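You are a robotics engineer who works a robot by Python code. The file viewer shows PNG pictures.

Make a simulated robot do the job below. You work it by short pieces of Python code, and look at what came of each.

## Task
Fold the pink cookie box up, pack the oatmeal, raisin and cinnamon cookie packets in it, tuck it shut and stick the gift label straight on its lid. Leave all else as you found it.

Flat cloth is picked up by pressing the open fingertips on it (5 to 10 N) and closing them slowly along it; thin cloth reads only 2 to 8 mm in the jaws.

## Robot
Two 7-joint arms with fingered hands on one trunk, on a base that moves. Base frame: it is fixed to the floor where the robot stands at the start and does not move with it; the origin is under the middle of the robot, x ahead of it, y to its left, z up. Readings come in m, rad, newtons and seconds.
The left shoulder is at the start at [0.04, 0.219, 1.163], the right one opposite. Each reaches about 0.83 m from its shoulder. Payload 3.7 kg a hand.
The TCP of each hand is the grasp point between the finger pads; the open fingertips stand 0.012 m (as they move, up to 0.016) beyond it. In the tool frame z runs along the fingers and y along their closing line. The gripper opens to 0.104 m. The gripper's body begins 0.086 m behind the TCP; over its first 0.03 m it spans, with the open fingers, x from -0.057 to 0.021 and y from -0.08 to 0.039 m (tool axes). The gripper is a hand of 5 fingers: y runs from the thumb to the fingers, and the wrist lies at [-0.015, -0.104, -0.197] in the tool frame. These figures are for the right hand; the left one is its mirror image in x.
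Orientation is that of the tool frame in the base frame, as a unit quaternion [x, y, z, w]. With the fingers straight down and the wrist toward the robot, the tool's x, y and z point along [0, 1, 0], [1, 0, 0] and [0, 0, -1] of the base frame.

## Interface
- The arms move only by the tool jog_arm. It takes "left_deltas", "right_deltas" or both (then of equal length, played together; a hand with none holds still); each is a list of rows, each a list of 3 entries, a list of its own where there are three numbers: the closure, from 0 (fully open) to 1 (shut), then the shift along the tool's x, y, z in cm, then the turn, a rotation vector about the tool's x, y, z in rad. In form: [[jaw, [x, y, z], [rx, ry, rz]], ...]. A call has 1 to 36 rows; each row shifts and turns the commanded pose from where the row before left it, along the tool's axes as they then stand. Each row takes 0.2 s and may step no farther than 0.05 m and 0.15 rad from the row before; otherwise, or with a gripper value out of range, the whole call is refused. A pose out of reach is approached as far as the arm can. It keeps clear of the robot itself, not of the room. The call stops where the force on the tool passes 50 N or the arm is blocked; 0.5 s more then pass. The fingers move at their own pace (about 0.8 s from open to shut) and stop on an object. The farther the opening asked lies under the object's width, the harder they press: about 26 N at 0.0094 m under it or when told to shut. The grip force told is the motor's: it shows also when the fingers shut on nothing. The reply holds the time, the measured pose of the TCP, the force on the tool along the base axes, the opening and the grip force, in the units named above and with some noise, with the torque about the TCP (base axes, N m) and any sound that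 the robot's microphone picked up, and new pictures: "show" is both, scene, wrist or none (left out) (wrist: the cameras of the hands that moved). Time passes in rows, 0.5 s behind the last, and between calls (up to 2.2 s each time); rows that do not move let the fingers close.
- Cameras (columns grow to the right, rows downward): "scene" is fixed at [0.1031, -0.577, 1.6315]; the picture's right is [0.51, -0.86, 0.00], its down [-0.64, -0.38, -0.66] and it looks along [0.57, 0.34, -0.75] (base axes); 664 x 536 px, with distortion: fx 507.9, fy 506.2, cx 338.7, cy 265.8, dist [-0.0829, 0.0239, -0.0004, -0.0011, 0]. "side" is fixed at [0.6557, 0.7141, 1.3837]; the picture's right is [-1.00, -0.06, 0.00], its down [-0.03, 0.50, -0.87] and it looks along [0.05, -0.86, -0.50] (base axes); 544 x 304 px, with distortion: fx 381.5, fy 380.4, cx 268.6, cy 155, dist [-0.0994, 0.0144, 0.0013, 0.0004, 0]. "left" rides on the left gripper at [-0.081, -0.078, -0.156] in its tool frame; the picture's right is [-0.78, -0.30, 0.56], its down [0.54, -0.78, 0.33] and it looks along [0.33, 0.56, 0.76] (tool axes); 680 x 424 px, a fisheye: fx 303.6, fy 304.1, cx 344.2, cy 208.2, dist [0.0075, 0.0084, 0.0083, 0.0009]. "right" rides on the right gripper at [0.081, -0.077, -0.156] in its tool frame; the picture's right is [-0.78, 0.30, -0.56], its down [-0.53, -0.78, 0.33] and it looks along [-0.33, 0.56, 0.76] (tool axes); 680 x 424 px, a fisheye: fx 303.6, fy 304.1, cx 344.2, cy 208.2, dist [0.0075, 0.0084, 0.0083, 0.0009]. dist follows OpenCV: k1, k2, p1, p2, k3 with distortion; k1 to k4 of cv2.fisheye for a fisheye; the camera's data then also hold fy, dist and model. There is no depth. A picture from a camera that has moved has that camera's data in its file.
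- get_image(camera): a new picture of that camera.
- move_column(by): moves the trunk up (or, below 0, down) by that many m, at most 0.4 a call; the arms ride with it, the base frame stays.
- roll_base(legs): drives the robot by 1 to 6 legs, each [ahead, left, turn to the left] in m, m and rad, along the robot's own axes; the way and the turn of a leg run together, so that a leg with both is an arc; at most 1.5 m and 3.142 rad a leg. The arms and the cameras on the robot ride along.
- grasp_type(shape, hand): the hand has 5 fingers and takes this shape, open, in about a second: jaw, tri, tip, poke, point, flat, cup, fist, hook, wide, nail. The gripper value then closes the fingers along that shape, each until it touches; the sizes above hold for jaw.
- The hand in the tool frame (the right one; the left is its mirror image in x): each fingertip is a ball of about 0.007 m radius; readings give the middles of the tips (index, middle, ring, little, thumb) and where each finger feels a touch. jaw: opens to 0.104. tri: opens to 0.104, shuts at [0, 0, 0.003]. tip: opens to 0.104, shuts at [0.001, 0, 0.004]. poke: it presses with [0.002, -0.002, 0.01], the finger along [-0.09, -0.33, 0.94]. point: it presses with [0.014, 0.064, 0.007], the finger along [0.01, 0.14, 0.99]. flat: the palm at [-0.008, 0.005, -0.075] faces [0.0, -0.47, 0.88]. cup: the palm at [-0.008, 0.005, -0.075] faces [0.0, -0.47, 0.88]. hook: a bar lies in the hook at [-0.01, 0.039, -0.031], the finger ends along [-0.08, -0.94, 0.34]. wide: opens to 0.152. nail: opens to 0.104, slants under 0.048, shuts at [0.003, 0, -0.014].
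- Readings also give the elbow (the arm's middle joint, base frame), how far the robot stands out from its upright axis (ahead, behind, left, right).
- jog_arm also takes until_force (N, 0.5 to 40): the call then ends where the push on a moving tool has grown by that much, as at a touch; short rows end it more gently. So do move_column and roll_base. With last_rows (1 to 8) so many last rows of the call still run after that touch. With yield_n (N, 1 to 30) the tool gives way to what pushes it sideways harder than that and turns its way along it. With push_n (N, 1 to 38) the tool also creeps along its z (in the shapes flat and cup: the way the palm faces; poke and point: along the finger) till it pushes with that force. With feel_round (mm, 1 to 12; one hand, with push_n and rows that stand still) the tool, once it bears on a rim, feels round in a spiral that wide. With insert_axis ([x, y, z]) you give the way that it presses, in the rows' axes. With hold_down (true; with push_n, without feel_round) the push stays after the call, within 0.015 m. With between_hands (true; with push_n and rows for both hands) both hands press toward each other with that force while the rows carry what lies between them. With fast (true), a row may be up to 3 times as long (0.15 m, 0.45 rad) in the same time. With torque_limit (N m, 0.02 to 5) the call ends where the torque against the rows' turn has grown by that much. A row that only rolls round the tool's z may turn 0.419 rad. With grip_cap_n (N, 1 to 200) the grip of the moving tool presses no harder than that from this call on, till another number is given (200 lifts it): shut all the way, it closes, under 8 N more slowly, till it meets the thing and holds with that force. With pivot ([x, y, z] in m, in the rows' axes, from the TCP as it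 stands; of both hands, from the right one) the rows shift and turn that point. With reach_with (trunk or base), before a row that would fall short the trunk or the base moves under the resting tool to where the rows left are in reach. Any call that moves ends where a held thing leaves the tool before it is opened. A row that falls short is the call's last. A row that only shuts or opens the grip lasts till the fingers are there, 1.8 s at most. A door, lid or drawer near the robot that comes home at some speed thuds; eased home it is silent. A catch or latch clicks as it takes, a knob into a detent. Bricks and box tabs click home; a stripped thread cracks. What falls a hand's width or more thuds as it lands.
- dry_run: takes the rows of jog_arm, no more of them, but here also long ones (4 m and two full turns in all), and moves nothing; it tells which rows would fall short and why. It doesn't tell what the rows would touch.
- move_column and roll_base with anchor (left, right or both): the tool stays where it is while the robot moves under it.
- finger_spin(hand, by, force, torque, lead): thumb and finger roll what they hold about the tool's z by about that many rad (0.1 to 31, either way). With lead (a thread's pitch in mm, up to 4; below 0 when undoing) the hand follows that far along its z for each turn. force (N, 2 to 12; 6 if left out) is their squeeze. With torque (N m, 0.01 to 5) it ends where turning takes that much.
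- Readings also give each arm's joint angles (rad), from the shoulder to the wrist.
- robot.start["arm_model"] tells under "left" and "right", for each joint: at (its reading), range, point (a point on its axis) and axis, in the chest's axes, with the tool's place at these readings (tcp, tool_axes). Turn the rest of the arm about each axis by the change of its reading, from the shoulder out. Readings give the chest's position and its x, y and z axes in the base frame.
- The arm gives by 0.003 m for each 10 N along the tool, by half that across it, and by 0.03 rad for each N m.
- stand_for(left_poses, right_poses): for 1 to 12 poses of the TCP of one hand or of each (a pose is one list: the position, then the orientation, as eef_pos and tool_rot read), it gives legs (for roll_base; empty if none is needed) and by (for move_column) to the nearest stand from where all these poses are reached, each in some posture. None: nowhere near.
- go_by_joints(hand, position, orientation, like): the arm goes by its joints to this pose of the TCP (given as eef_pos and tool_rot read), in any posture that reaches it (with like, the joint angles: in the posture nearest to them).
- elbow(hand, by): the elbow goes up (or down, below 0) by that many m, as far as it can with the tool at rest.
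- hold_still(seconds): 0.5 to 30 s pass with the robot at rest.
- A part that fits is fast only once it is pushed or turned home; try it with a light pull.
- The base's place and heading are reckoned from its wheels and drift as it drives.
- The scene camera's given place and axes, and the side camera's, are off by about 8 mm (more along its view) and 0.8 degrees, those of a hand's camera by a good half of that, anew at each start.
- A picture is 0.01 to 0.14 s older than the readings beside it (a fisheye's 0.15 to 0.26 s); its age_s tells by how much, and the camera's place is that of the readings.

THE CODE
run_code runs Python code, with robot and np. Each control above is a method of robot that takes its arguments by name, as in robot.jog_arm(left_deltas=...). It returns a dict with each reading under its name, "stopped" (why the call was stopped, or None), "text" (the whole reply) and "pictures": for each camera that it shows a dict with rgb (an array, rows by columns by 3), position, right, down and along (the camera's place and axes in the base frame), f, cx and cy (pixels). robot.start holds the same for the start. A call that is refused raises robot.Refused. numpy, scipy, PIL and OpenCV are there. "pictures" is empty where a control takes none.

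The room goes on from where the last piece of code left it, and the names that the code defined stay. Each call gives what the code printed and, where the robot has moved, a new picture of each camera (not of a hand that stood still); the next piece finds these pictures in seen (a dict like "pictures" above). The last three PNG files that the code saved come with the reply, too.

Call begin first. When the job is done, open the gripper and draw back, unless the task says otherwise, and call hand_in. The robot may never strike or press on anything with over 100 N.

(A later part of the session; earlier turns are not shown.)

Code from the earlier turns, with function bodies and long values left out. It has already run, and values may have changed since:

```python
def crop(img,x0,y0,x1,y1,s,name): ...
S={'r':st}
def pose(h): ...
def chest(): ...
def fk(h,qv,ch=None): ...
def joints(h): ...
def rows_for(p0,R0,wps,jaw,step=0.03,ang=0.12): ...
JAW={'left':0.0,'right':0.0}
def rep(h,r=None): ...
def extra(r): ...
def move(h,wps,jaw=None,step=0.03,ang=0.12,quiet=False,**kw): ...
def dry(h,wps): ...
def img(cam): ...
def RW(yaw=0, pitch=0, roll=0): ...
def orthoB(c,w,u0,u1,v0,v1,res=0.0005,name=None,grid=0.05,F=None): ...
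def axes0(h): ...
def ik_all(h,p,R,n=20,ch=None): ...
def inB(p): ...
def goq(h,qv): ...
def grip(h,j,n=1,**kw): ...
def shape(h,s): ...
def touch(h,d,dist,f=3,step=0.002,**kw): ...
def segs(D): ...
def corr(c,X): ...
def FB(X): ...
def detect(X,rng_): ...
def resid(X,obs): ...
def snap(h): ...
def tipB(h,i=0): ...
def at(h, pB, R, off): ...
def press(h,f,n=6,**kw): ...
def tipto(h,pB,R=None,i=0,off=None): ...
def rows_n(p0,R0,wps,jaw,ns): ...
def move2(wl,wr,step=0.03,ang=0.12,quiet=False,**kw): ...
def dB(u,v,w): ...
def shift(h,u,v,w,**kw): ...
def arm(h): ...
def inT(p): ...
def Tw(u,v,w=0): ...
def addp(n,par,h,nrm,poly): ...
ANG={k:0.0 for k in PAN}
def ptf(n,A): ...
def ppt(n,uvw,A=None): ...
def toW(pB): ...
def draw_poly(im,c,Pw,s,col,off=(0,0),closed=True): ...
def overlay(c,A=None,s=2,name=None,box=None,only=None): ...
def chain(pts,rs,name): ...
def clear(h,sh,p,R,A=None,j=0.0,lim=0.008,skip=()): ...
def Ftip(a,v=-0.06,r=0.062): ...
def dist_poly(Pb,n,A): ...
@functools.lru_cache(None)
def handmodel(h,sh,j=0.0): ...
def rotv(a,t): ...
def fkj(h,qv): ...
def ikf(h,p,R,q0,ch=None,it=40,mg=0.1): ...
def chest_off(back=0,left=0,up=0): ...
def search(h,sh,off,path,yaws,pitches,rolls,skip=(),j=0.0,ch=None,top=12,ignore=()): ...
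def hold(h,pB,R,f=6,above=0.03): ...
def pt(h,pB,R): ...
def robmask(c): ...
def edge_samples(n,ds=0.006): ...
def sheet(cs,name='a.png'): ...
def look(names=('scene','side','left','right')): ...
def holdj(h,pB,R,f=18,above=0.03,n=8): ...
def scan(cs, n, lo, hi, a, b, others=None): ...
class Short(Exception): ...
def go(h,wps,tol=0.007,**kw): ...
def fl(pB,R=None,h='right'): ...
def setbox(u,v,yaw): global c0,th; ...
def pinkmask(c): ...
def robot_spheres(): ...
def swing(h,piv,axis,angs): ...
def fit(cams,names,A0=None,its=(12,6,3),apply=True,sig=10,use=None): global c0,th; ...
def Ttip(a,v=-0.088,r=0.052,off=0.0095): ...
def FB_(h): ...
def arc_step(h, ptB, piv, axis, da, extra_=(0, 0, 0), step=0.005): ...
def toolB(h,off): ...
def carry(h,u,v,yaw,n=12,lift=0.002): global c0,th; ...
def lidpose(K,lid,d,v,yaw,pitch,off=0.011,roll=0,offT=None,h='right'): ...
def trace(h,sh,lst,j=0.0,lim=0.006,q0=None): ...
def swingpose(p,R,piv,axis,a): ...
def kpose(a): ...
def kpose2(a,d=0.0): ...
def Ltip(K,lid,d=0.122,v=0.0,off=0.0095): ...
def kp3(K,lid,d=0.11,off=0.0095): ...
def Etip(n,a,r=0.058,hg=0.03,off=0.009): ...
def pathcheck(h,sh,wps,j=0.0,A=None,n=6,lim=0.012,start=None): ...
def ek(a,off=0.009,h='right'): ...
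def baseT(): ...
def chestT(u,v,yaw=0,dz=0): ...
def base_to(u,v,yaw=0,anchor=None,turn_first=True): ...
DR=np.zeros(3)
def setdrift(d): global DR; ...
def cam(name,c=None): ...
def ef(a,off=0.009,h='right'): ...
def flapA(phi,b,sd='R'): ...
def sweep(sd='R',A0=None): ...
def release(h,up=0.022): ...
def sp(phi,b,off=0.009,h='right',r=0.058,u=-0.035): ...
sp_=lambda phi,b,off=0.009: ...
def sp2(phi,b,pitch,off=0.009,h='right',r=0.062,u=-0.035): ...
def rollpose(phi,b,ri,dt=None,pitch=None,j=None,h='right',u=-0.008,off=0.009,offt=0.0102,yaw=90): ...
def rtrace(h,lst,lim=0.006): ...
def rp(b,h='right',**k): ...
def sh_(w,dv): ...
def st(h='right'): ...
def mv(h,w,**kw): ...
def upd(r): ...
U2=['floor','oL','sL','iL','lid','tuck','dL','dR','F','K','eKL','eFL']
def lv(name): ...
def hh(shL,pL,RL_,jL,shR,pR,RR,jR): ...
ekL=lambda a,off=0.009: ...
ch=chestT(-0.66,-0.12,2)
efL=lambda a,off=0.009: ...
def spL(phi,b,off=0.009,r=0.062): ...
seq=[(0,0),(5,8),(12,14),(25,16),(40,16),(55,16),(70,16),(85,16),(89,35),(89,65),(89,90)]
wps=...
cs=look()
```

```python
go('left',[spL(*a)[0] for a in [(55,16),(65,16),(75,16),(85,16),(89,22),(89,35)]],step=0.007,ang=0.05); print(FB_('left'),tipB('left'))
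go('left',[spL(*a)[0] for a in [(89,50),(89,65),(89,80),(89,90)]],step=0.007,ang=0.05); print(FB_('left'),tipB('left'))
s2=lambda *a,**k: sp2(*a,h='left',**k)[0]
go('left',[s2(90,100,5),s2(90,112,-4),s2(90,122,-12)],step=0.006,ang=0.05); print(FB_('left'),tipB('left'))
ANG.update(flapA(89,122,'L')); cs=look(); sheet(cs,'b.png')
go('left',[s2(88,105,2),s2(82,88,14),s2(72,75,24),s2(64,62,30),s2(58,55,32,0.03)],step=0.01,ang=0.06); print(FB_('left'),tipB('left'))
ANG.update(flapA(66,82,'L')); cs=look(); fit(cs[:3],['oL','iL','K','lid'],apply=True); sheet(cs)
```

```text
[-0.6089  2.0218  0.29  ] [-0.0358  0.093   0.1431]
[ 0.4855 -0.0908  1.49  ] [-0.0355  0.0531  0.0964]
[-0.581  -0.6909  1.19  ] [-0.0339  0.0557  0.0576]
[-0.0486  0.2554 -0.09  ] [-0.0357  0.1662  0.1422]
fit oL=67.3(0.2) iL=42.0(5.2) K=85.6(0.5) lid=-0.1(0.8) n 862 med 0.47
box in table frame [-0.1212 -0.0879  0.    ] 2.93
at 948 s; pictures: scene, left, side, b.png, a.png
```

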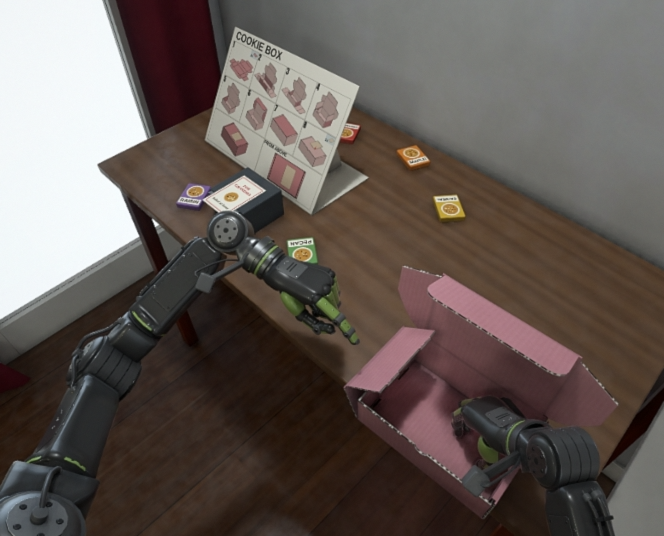

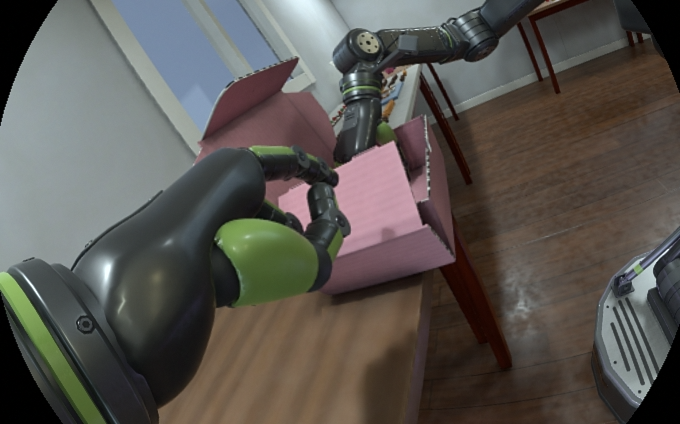

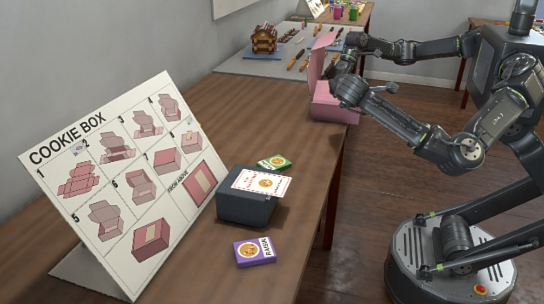

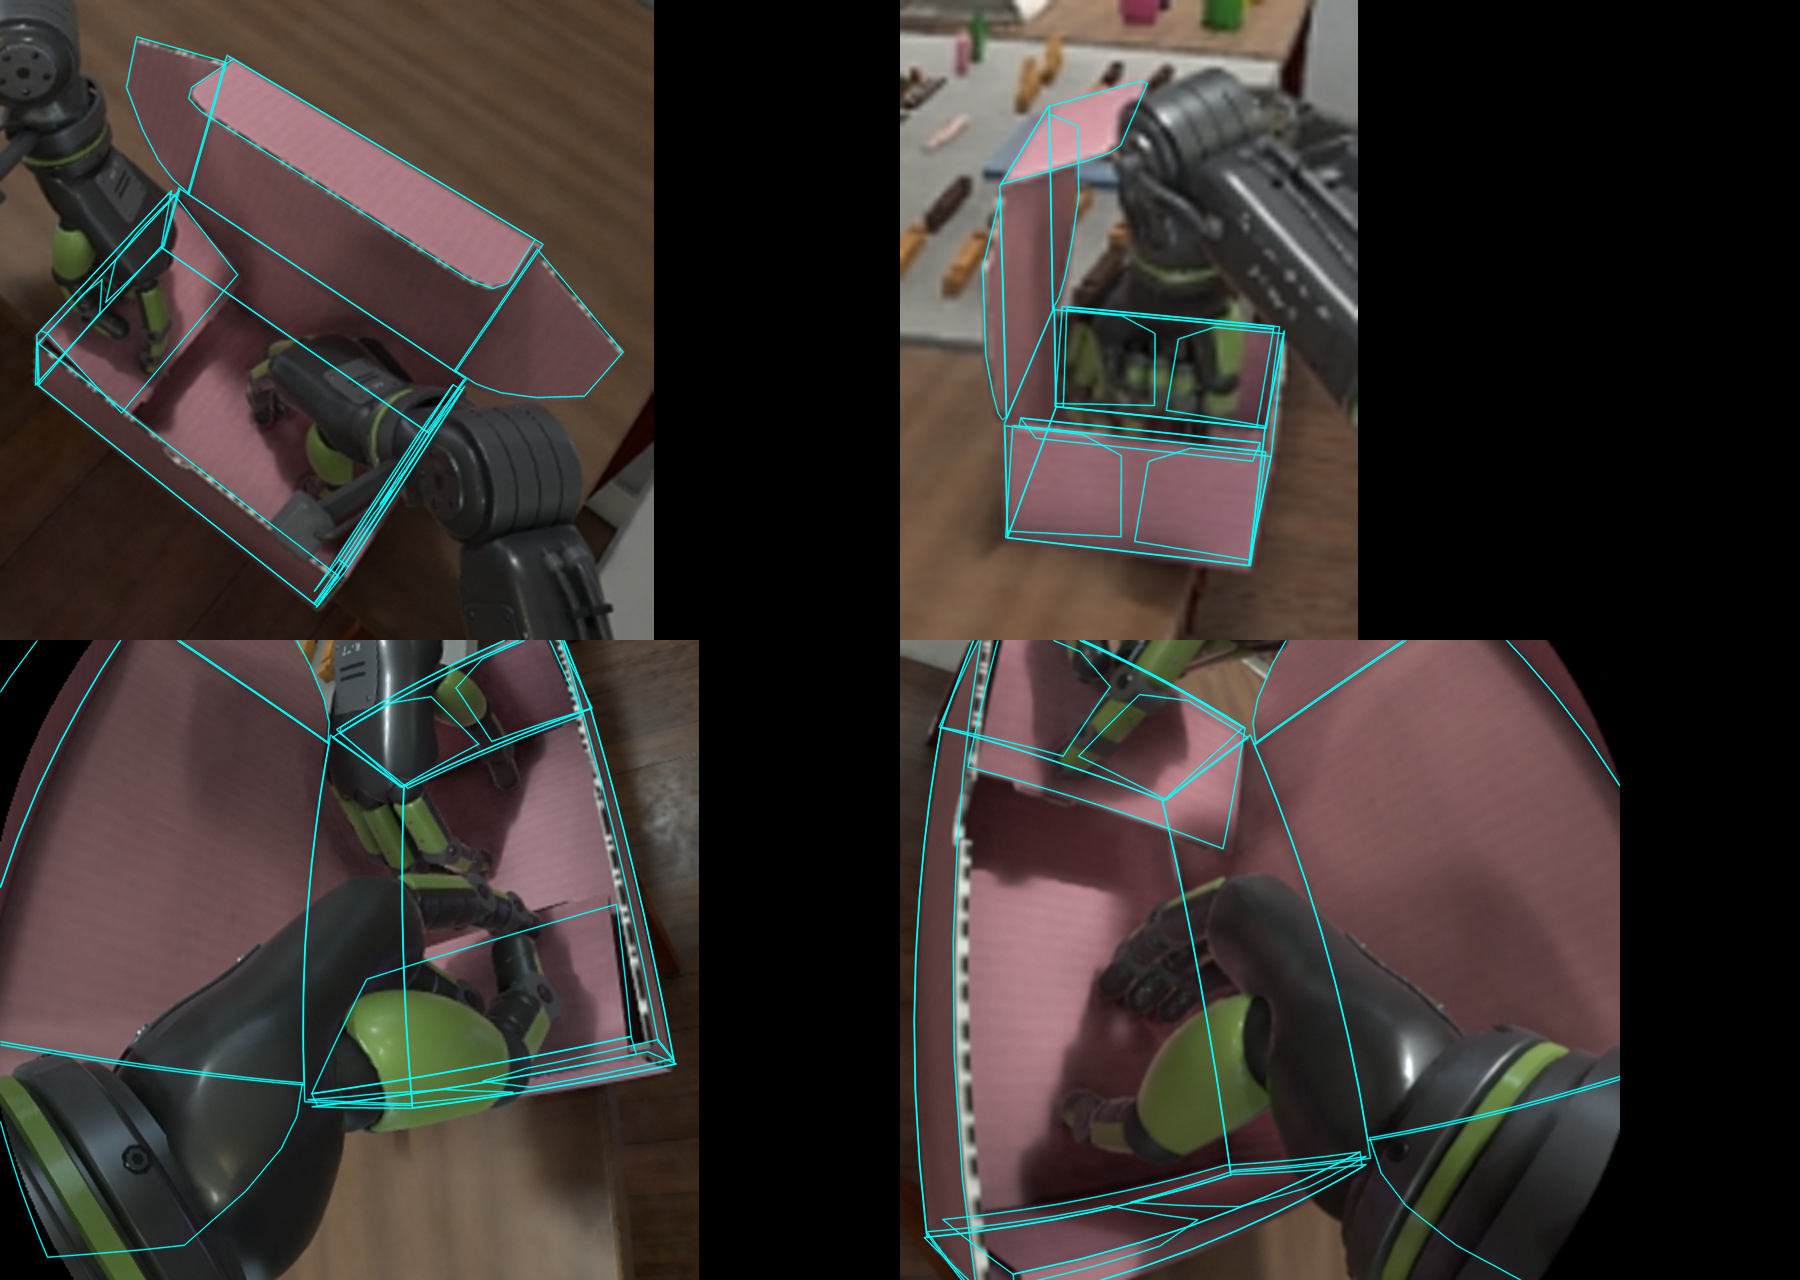

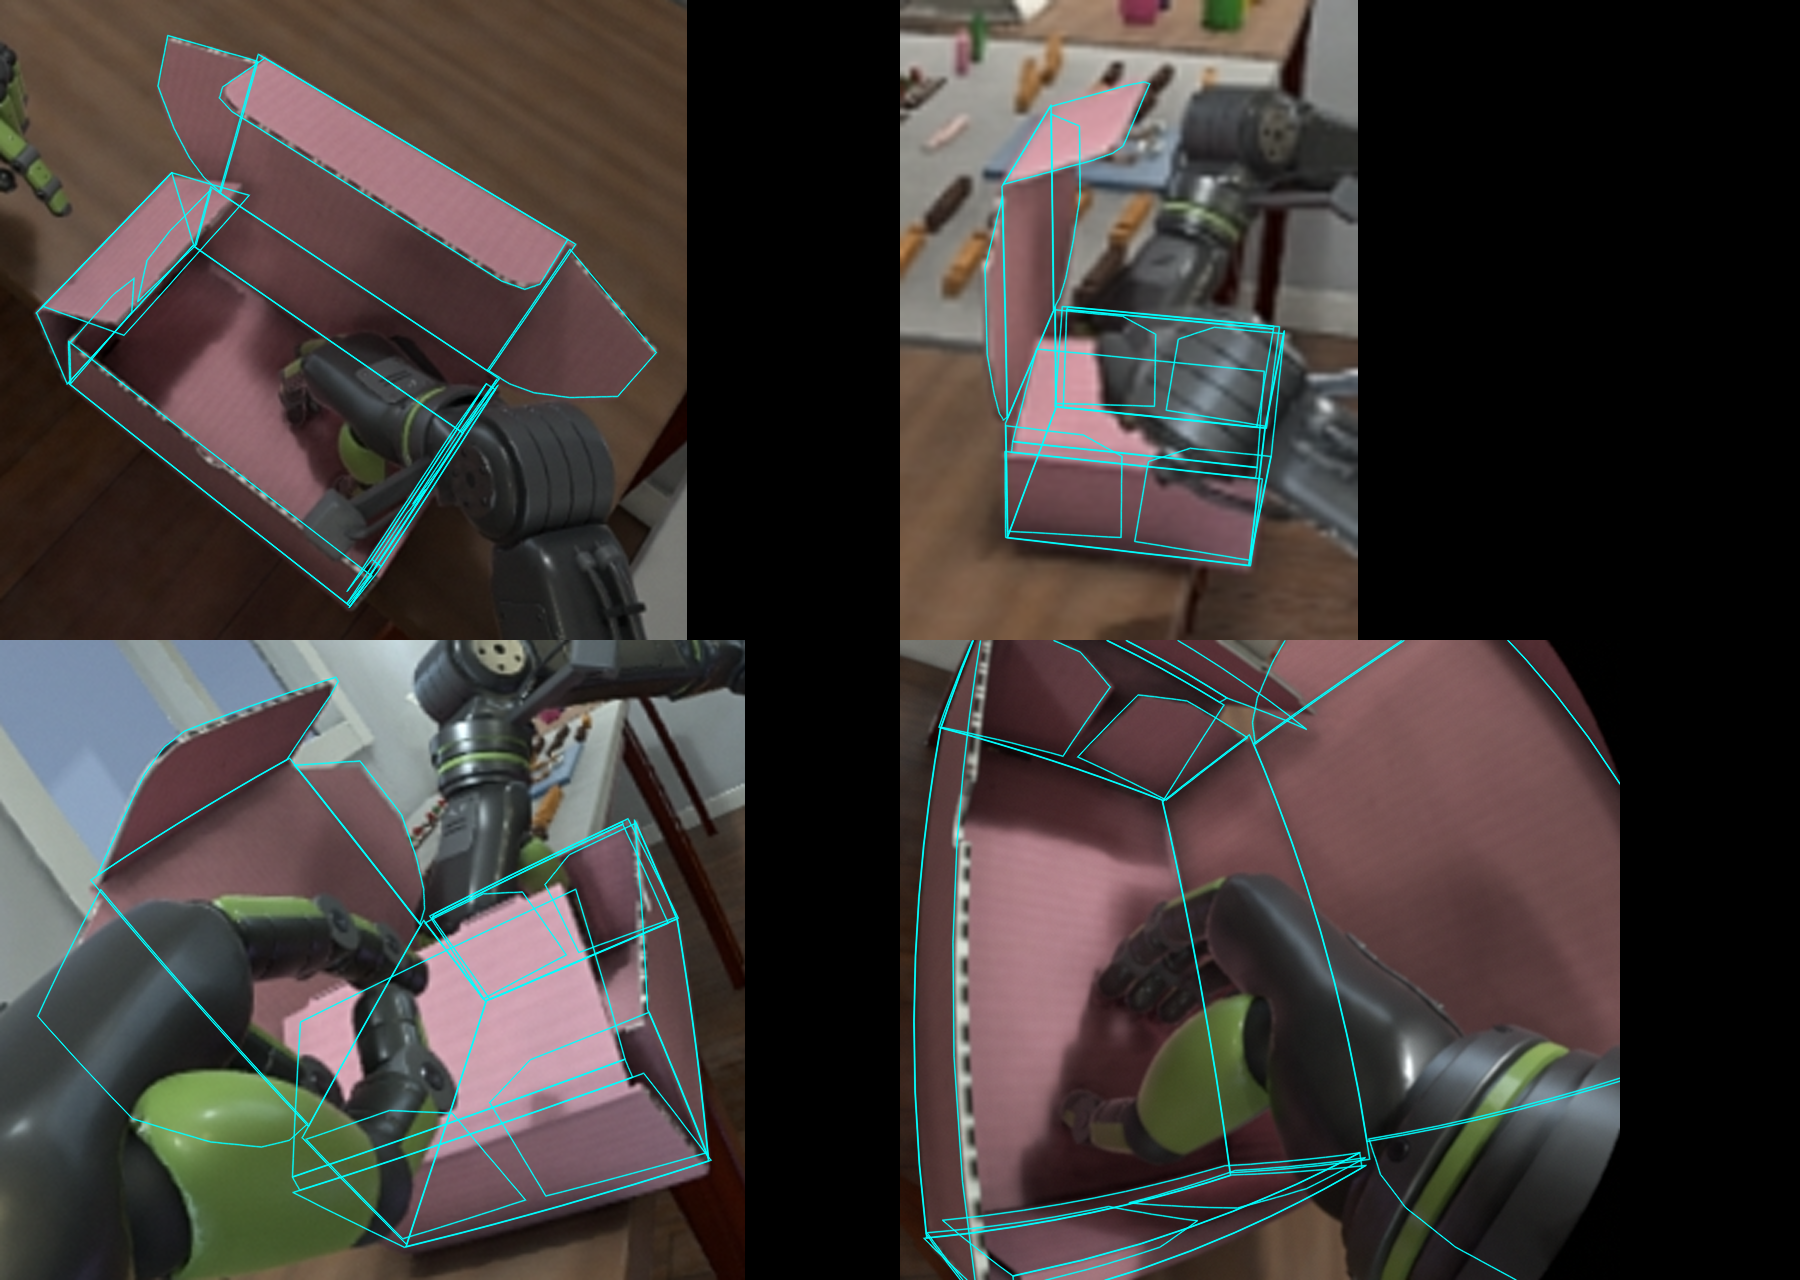

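```python
ANG.update(oL=67,sL=38,iL=38)
kw=dict(h='left')
RPL=[rollpose(67,76,0.055,pitch=34,j=0.1,off=0.03,**kw),rollpose(67,78,0.055,pitch=33,j=0.1,**kw),rollpose(78,86,0.056,pitch=28,j=0.15,**kw),rollpose(90,92,0.056,pitch=24,j=0.25,**kw),rollpose(90,105,0.055,pitch=18,j=0.35,**kw)]
rtrace('left',RPL+[rp(b,'left') for b in (118,142,175)])
w0=pt('left',(-0.03,0.2,0.16),RW(-80,32,-4))
r=dry('left',[w0]+[a[0] for a in RPL]+[rp(b,'left')[0] for b in (118,142,175)])
assert 'would fall short' not in r['text']
go('left',[w0],step=0.02,ang=0.1)
shape('left','jaw')
go('left',[RPL[0][0]],step=0.012,ang=0.08)
go('left',[a[0] for a in RPL[1:]],step=0.007,ang=0.05); st('left')
dv=-0.003
mv('left',sh_(rp(118,'left')[0],dv),step=0.004,ang=0.04); F=st('left')
for k in range(5):
    if F[1]>2.5: break
    dv-=0.0017; mv('left',sh_(rp(118,'left')[0],dv),step=0.004,ang=0.04); F=st('left')
print('dv',dv)
ANG.update(flapA(90,118,'L')); cs=look(); sheet(cs)
```

```text
(67, 76) pitch 34 j 0.10 [-0.006  0.173  0.105] {} [ 1.01  0.63 -0.46  1.17  2.01 -1.59 -1.13] 0.0
(67, 78) pitch 33 j 0.10 [-0.006  0.159  0.088] {'iL': ('i2', 1)} [ 0.98  0.61 -0.47  1.2   1.98 -1.56 -1.14] 0.0
(78, 86) pitch 28 j 0.15 [-0.006  0.132  0.083] {'iL': ('m2', 1)} [ 1.01  0.58 -0.54  1.25  1.9  -1.52 -1.07] 0.0
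(90, 92) pitch 24 j 0.25 [-0.006  0.106  0.072] {'iL': ('i2', 1)} [ 1.03  0.54 -0.6   1.29  1.83 -1.48 -1.01] 0.0
(90, 105) pitch 18 j 0.35 [-0.006  0.102  0.065] {'iL': ('m2', 1)} [ 1.07  0.53 -0.65  1.3   1.77 -1.5  -0.97] 0.0
(90, 118) pitch 14 j 0.46 [-0.006  0.1    0.056] {'eFL': ('t2', 4), 'oL': ('t2', 2), 'iL': ('i2', 1)} [ 1.09  0.52 -0.69  1.31  1.72 -1.51 -0.94] 0.0
(90, 142) pitch 8 j 0.61 [-0.006  0.107  0.044] {'eFL': ('t2', 3), 'oL': ('t2', 2), 'iL': ('l2', -4)} [ 1.12  0.52 -0.75  1.31  1.65 -1.53 -0.92] 0.0
(90, 175) pitch 2 j 0.85 [-0.006  0.119  0.034] {'eFL': ('t2', 3), 'eKL': ('l2', -1), 'oL': ('l2', 0), 'iL': ('l2', -7)} [ 1.14  0.53 -0.79  1.31  1.61 -1.56 -0.91] 0.0
every row is in reach
left fingertips at the last pose, as now bent (base frame): [[0.467, -0.49, 0.883], [0.504, -0.424, 0.937], [0.519, -0.424, 0.943], [0.531, -0.427, 0.947], [0.47, -0.458, 0.908]]
F [ 0.  -0.3  0.9] gap 0.0666 gf 0.0 tcp [-0.0053  0.0995  0.0658] touch [None, [0.005, 0.057, 0.067], None, None, None]
F [0.5 2.2 2. ] gap 0.0548 gf 0.4 tcp [-0.0089  0.0944  0.0608] touch [[-0.015, 0.063, 0.06], [0.002, 0.057, 0.057], None, None, [-0.008, 0.121, 0.049]]
F [-0.1  2.6  2.3] gap 0.0563 gf 1.7 tcp [-0.0094  0.0932  0.0581] touch [[-0.015, 0.061, 0.057], [0.005, 0.056, 0.054], None, None, [-0.01, 0.122, 0.047]]
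dv -0.0047
at 960 s; pictures: scene, left, side, a.png
```

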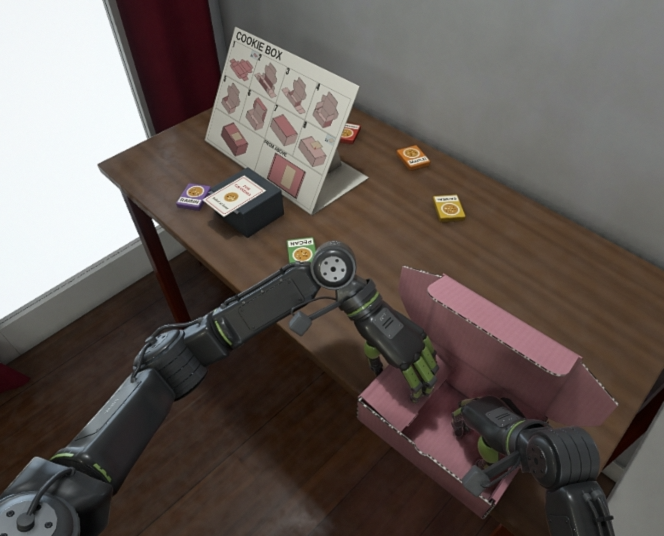

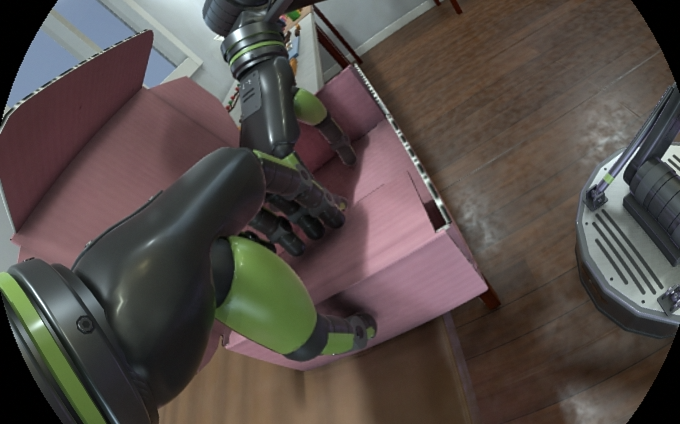

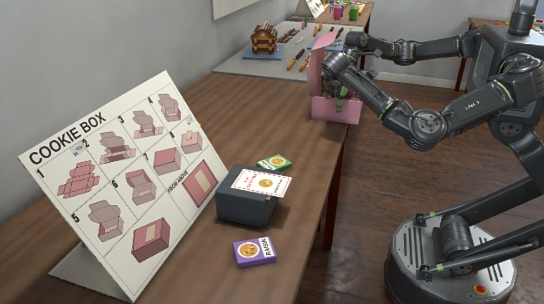

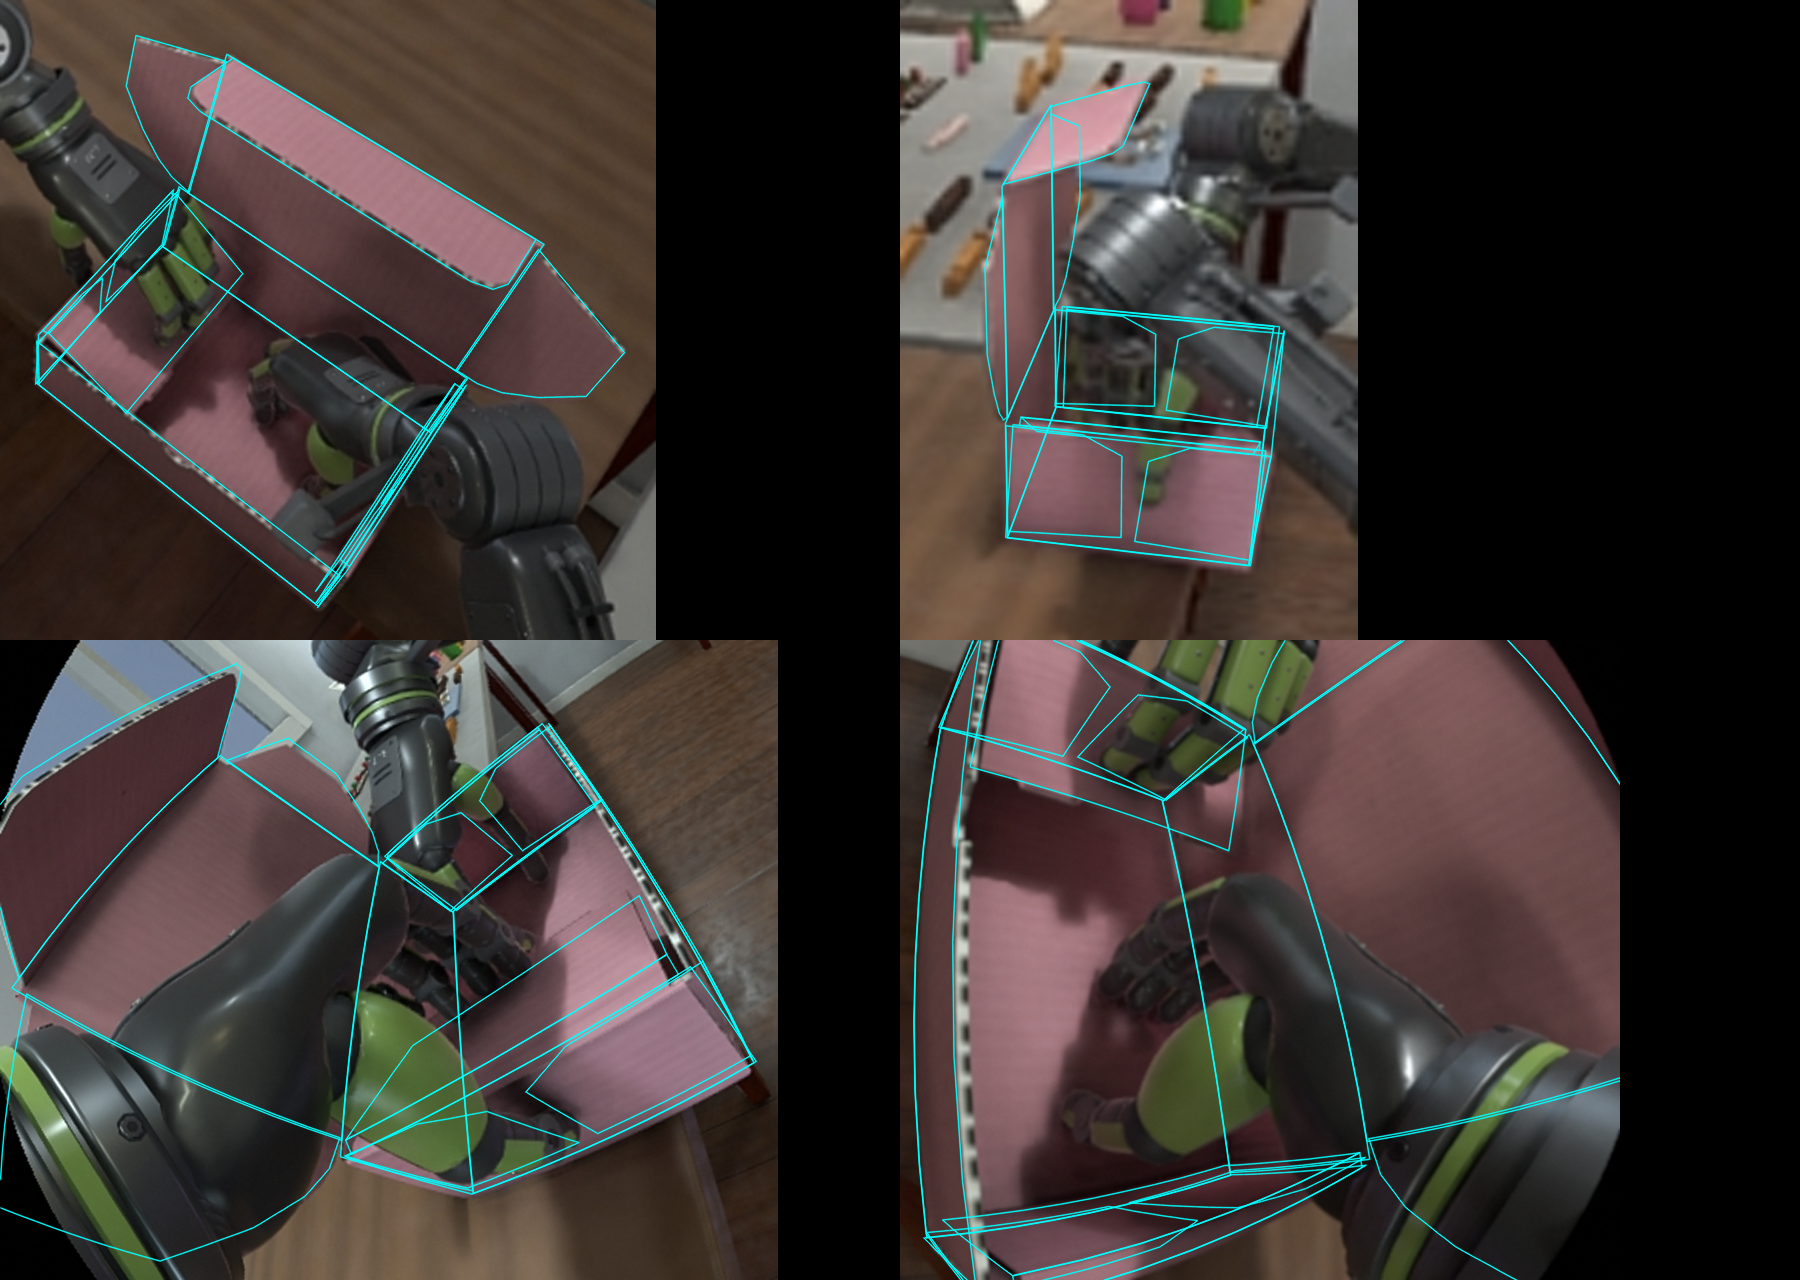

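```python
for b in (126,134,142,149,156,163,170,176,181):
    mv('left',sh_(rp(b,'left')[0],dv),step=0.004,ang=0.04); print(b,round(dv,4),end=' '); F=st('left')
    dv-=float(np.clip((3.5-F[1])*0.0003,-0.001,0.001))
    if S['r']['left_gripper_force']>16: break
cs=look(); crop(cs[3]['rgb'],200,10,420,130,6,'b.png'); crop(cs[2]['rgb'],340,140,540,330,4,'c.png')
```

```text
126 -0.0047 F [-1.3  4.3  3.5] gap 0.0524 gf 5.8 tcp [-0.0074  0.0932  0.0562] touch [[-0.014, 0.064, 0.053], [0.006, 0.059, 0.051], None, None, [-0.008, 0.12, 0.047]]
134 -0.0045 F [-0.3  4.8  4.4] gap 0.0487 gf 5.9 tcp [-0.0093  0.0959  0.0491] touch [[-0.016, 0.067, 0.045], None, [0.018, 0.072, 0.048], None, [-0.008, 0.122, 0.041]]
142 -0.0041 F [-1.   4.4  3.7] gap 0.041 gf 2.3 tcp [-0.0074  0.0983  0.046 ] touch [[-0.013, 0.074, 0.042], None, [0.021, 0.079, 0.044], None, [-0.007, 0.121, 0.039]]
149 -0.0038 F [0.1 5.  3.5] gap 0.0369 gf 2.2 tcp [-0.0069  0.101   0.0429] touch [[-0.012, 0.08, 0.038], None, [0.022, 0.084, 0.042], None, [-0.007, 0.121, 0.037]]
156 -0.0033 F [0.6 2.4 2.7] gap 0.0324 gf 6.2 tcp [-0.0084  0.1048  0.0405] touch [[-0.014, 0.087, 0.036], None, [0.019, 0.089, 0.039], None, [-0.009, 0.122, 0.035]]
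163 -0.0037 F [0.1 6.  2.7] gap 0.0269 gf 4.3 tcp [-0.0081  0.1092  0.0386] touch [[-0.014, 0.096, 0.034], None, [0.02, 0.097, 0.037], None, [-0.008, 0.121, 0.034]]
170 -0.0029 F [0.2 5.2 2.6] gap 0.0223 gf 8.6 tcp [-0.0078  0.1091  0.0368] touch [[-0.013, 0.098, 0.032], [0.004, 0.098, 0.032], [0.02, 0.098, 0.036], None, [-0.008, 0.12, 0.033]]
176 -0.0024 F [1.8 1.  3.9] gap 0.0202 gf 14.8 tcp [-0.0081  0.1122  0.0379] touch [[-0.014, 0.1, 0.033], [0.003, 0.099, 0.034], [0.018, 0.101, 0.036], None, [-0.008, 0.122, 0.036]]
181 -0.0032 F [ 2.  -0.2  8. ] gap 0.0175 gf 17.5 tcp [-0.0084  0.112   0.0381] touch [[-0.014, 0.1, 0.033], [0.003, 0.1, 0.033], [0.018, 0.1, 0.037], None, [-0.009, 0.123, 0.035]]
at 974 s; pictures: scene, left, side, b.png, c.png
```

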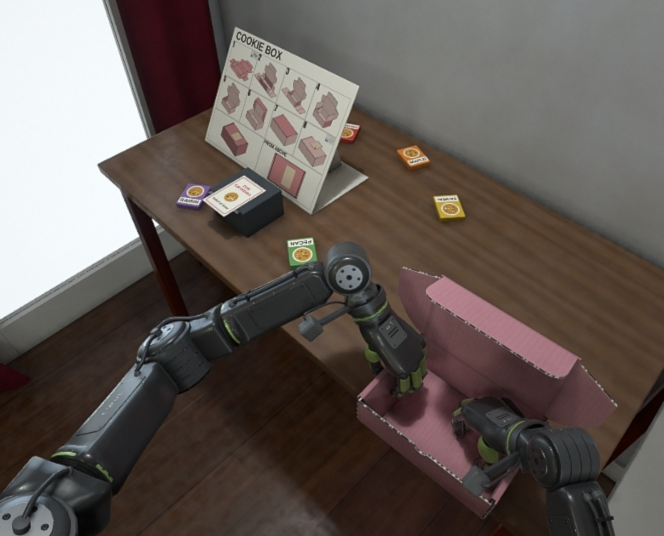

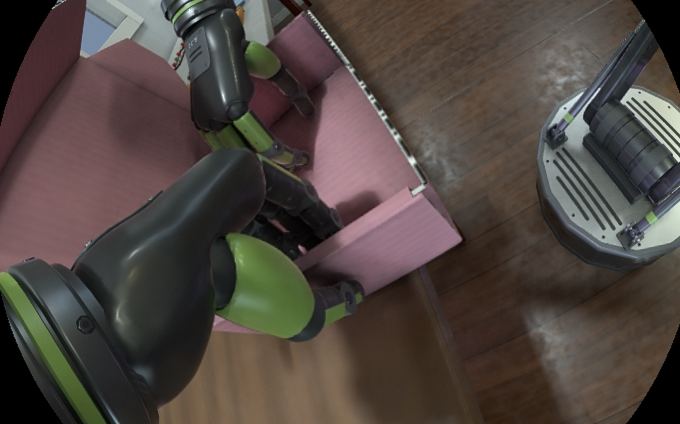

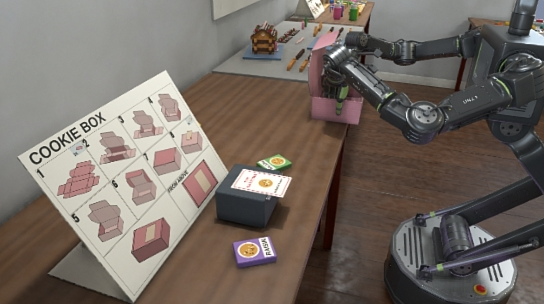

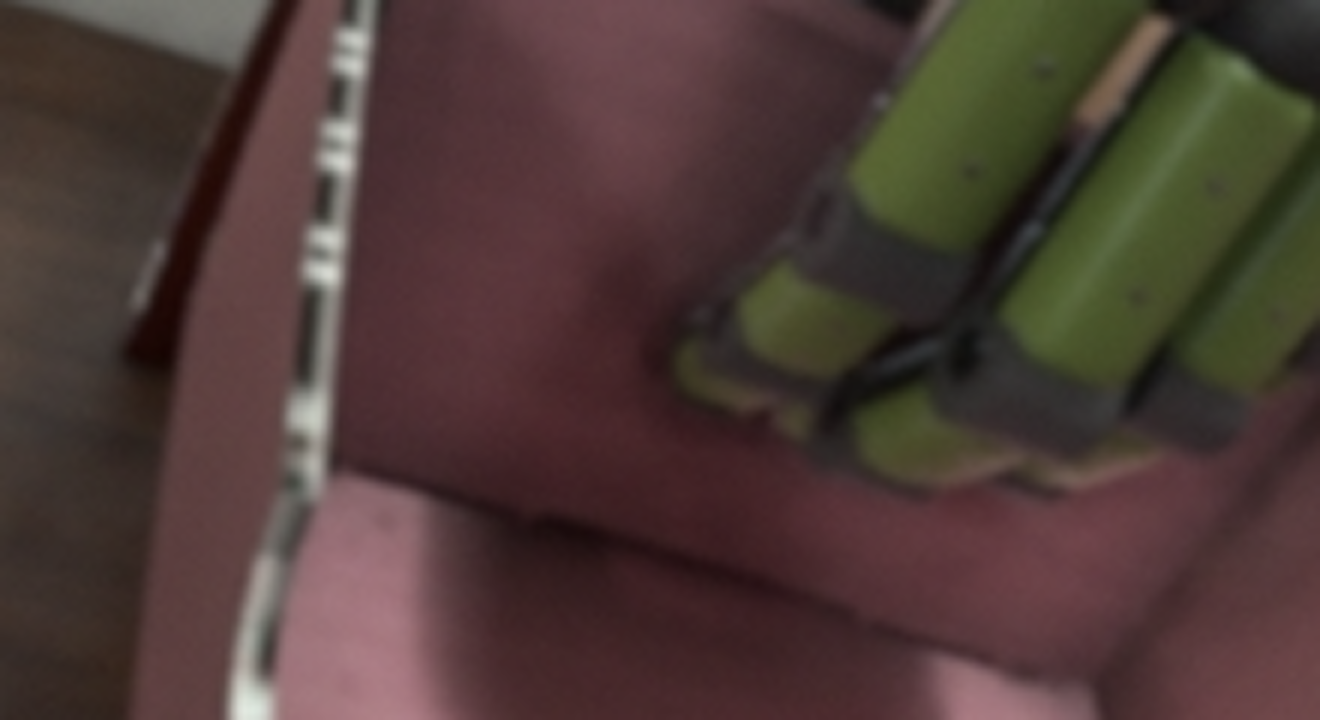

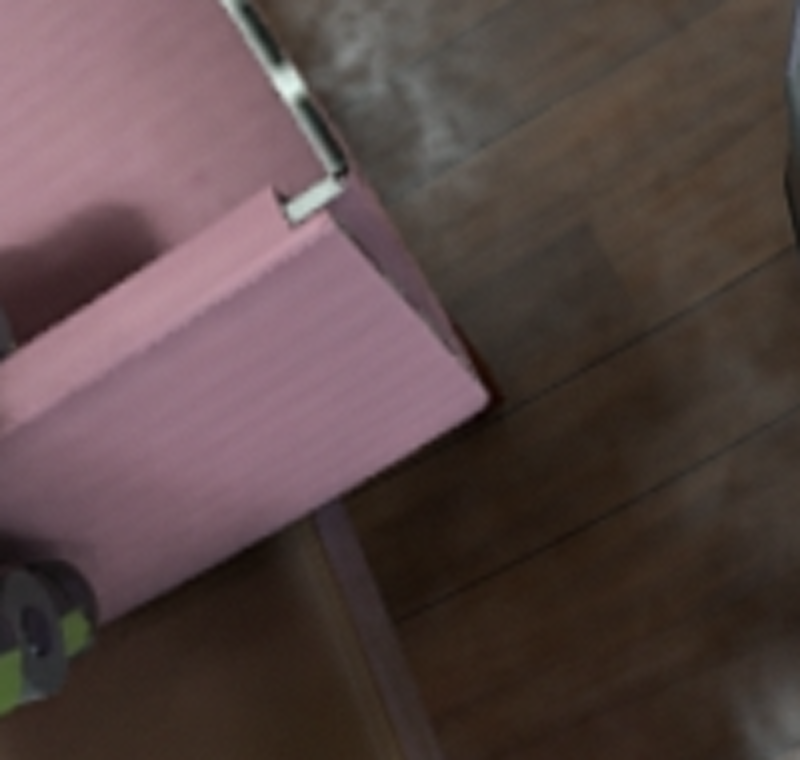

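```python
p,R=pose('left')
mv('left',(p+dB(0,-0.001,0.004),None,JAW['left']),step=0.002); st('left')
p,R=pose('left')
mv('left',(p+dB(0,0.002,0.002),None,1.0),step=0.002); F=st('left')
for k in range(3):
    p,R=pose('left')
    mv('left',(p+dB(0,float(np.clip((F[1]-3)*0.0003,-0.002,0.002)),float(np.clip((F[2]+1)*0.0003,-0.002,0.002))),None,1.0),step=0.002); F=st('left')
cs=look(); crop(cs[3]['rgb'],200,10,420,130,6,'b.png'); crop(cs[2]['rgb'],340,140,540,330,4,'c.png')
```

```text
F [ 2.  -1.4  2.1] gap 0.0174 gf 18.5 tcp [-0.0084  0.112   0.0385] touch [[-0.013, 0.1, 0.033], [0.002, 0.1, 0.034], [0.019, 0.101, 0.037], None, [-0.009, 0.123, 0.036]]
F [ 2.  -2.5 -0. ] gap 0.0149 gf 26.0 tcp [-0.0078  0.1134  0.0386] touch [[-0.015, 0.103, 0.034], [0.005, 0.103, 0.033], [0.019, 0.104, 0.037], None, [-0.008, 0.123, 0.035]]
F [ 2.2 -0.3 -0. ] gap 0.0143 gf 26.0 tcp [-0.0079  0.1133  0.0386] touch [[-0.015, 0.104, 0.034], [0.003, 0.103, 0.034], [0.019, 0.103, 0.037], None, [-0.008, 0.122, 0.036]]
F [1.1 2.5 0.2] gap 0.0139 gf 25.8 tcp [-0.0082  0.1132  0.0386] touch [[-0.015, 0.104, 0.035], [0.003, 0.104, 0.034], [0.019, 0.104, 0.037], None, [-0.008, 0.122, 0.036]]
F [ 0.5  4.9 -0.3] gap 0.0148 gf 26.5 tcp [-0.0091  0.1143  0.0375] touch [[-0.014, 0.107, 0.034], [0.002, 0.107, 0.035], [0.019, 0.107, 0.036], None, [-0.01, 0.122, 0.036]]
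at 981 s; pictures: scene, left, side, b.png, c.png
```

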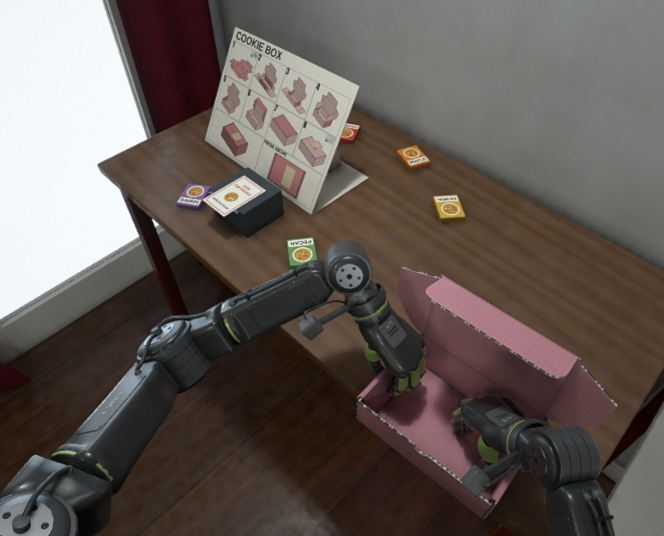

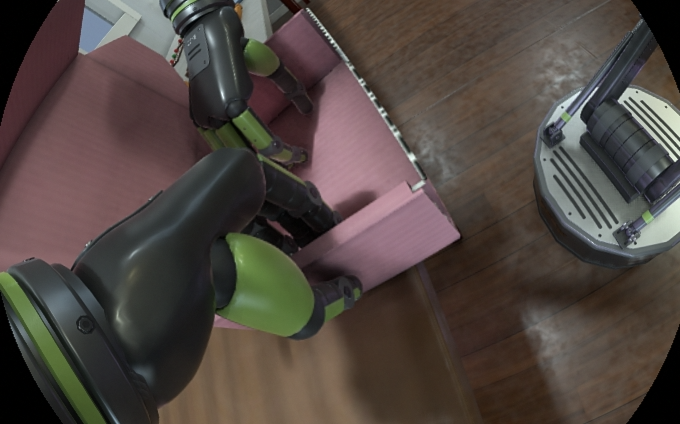

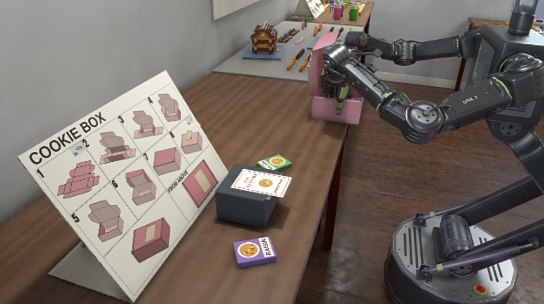

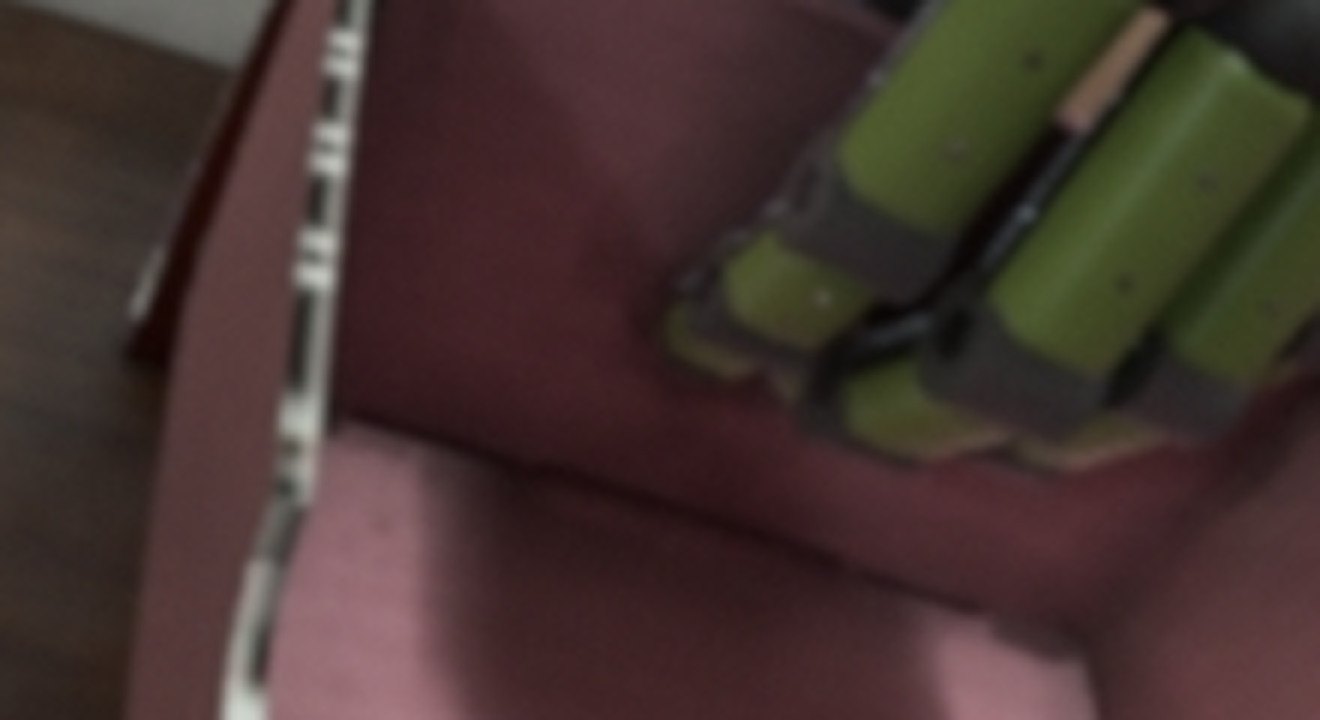

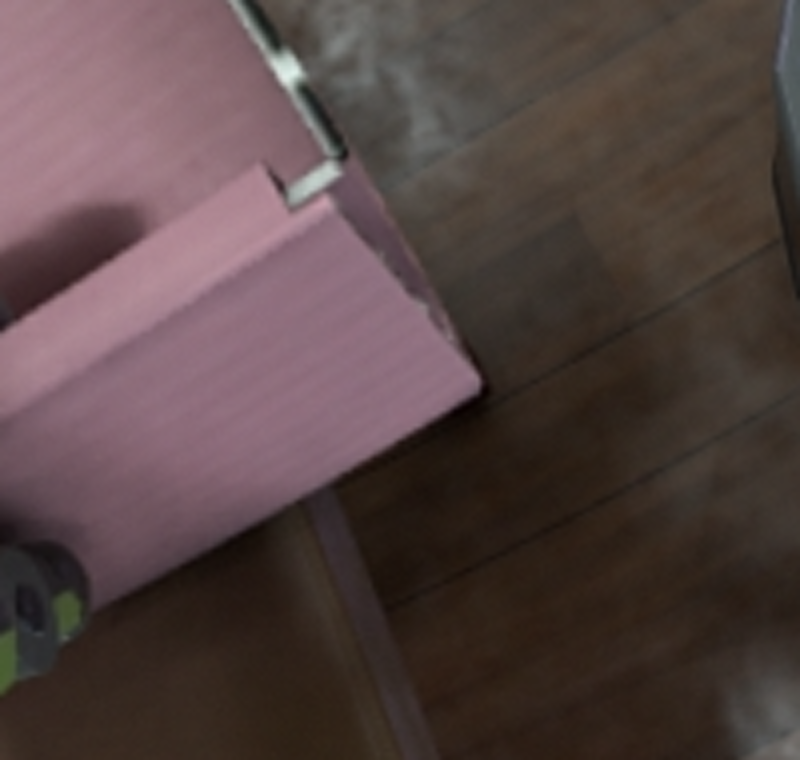

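```python
p,R=pose('left')
mv('left',(p+dB(0,-0.002,0),None,0.75),step=0.003); st('left')
p,R=pose('left')
mv('left',(p+dB(0,0.0,-0.016),None,0.75),step=0.004); st('left')
p,R=pose('left')
mv('left',(p+dB(0,0.002,0.001),None,1.0),step=0.002); F=st('left')
for k in range(3):
    p,R=pose('left')
    mv('left',(p+dB(0,float(np.clip((F[1]-3.5)*0.0003,-0.002,0.002)),float(np.clip((F[2]+3)*0.0003,-0.002,0.002))),None,1.0),step=0.002); F=st('left')
cs=look(); crop(cs[3]['rgb'],200,10,420,130,6,'b.png'); crop(cs[2]['rgb'],340,120,540,310,4,'c.png')
```

```text
F [0.1 0.2 0.2] gap 0.0262 gf 0.1 tcp [-0.0099  0.1109  0.0395] touch []
F [-0.2  0.  -0.2] gap 0.0262 gf 0.0 tcp [-0.0105  0.1108  0.0247] touch []
F [0.2 2.3 0. ] gap 0.0094 gf 26.1 tcp [-0.0096  0.1148  0.0255] touch [[-0.015, 0.113, 0.024], [0.001, 0.113, 0.023], [0.018, 0.113, 0.025], [0.033, 0.113, 0.037], [-0.01, 0.122, 0.025]]
F [-0.4  3.4 -0.3] gap 0.0084 gf 25.5 tcp [-0.0095  0.1146  0.0256] touch [[-0.015, 0.112, 0.023], [0.002, 0.113, 0.023], [0.017, 0.113, 0.026], [0.033, 0.113, 0.037], [-0.009, 0.122, 0.025]]
F [-1.   3.2 -1.7] gap 0.0086 gf 26.0 tcp [-0.0098  0.1146  0.0257] touch [[-0.014, 0.113, 0.023], [0.001, 0.112, 0.024], [0.019, 0.112, 0.025], [0.032, 0.112, 0.038], [-0.01, 0.122, 0.025]]
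F [-0.5  3.5 -1.3] gap 0.0072 gf 26.0 tcp [-0.0095  0.1145  0.0259] touch [[-0.016, 0.112, 0.023], [0.001, 0.113, 0.024], [0.017, 0.113, 0.026], [0.033, 0.112, 0.039], [-0.009, 0.121, 0.024]]
at 989 s; pictures: scene, left, side, b.png, c.png
```

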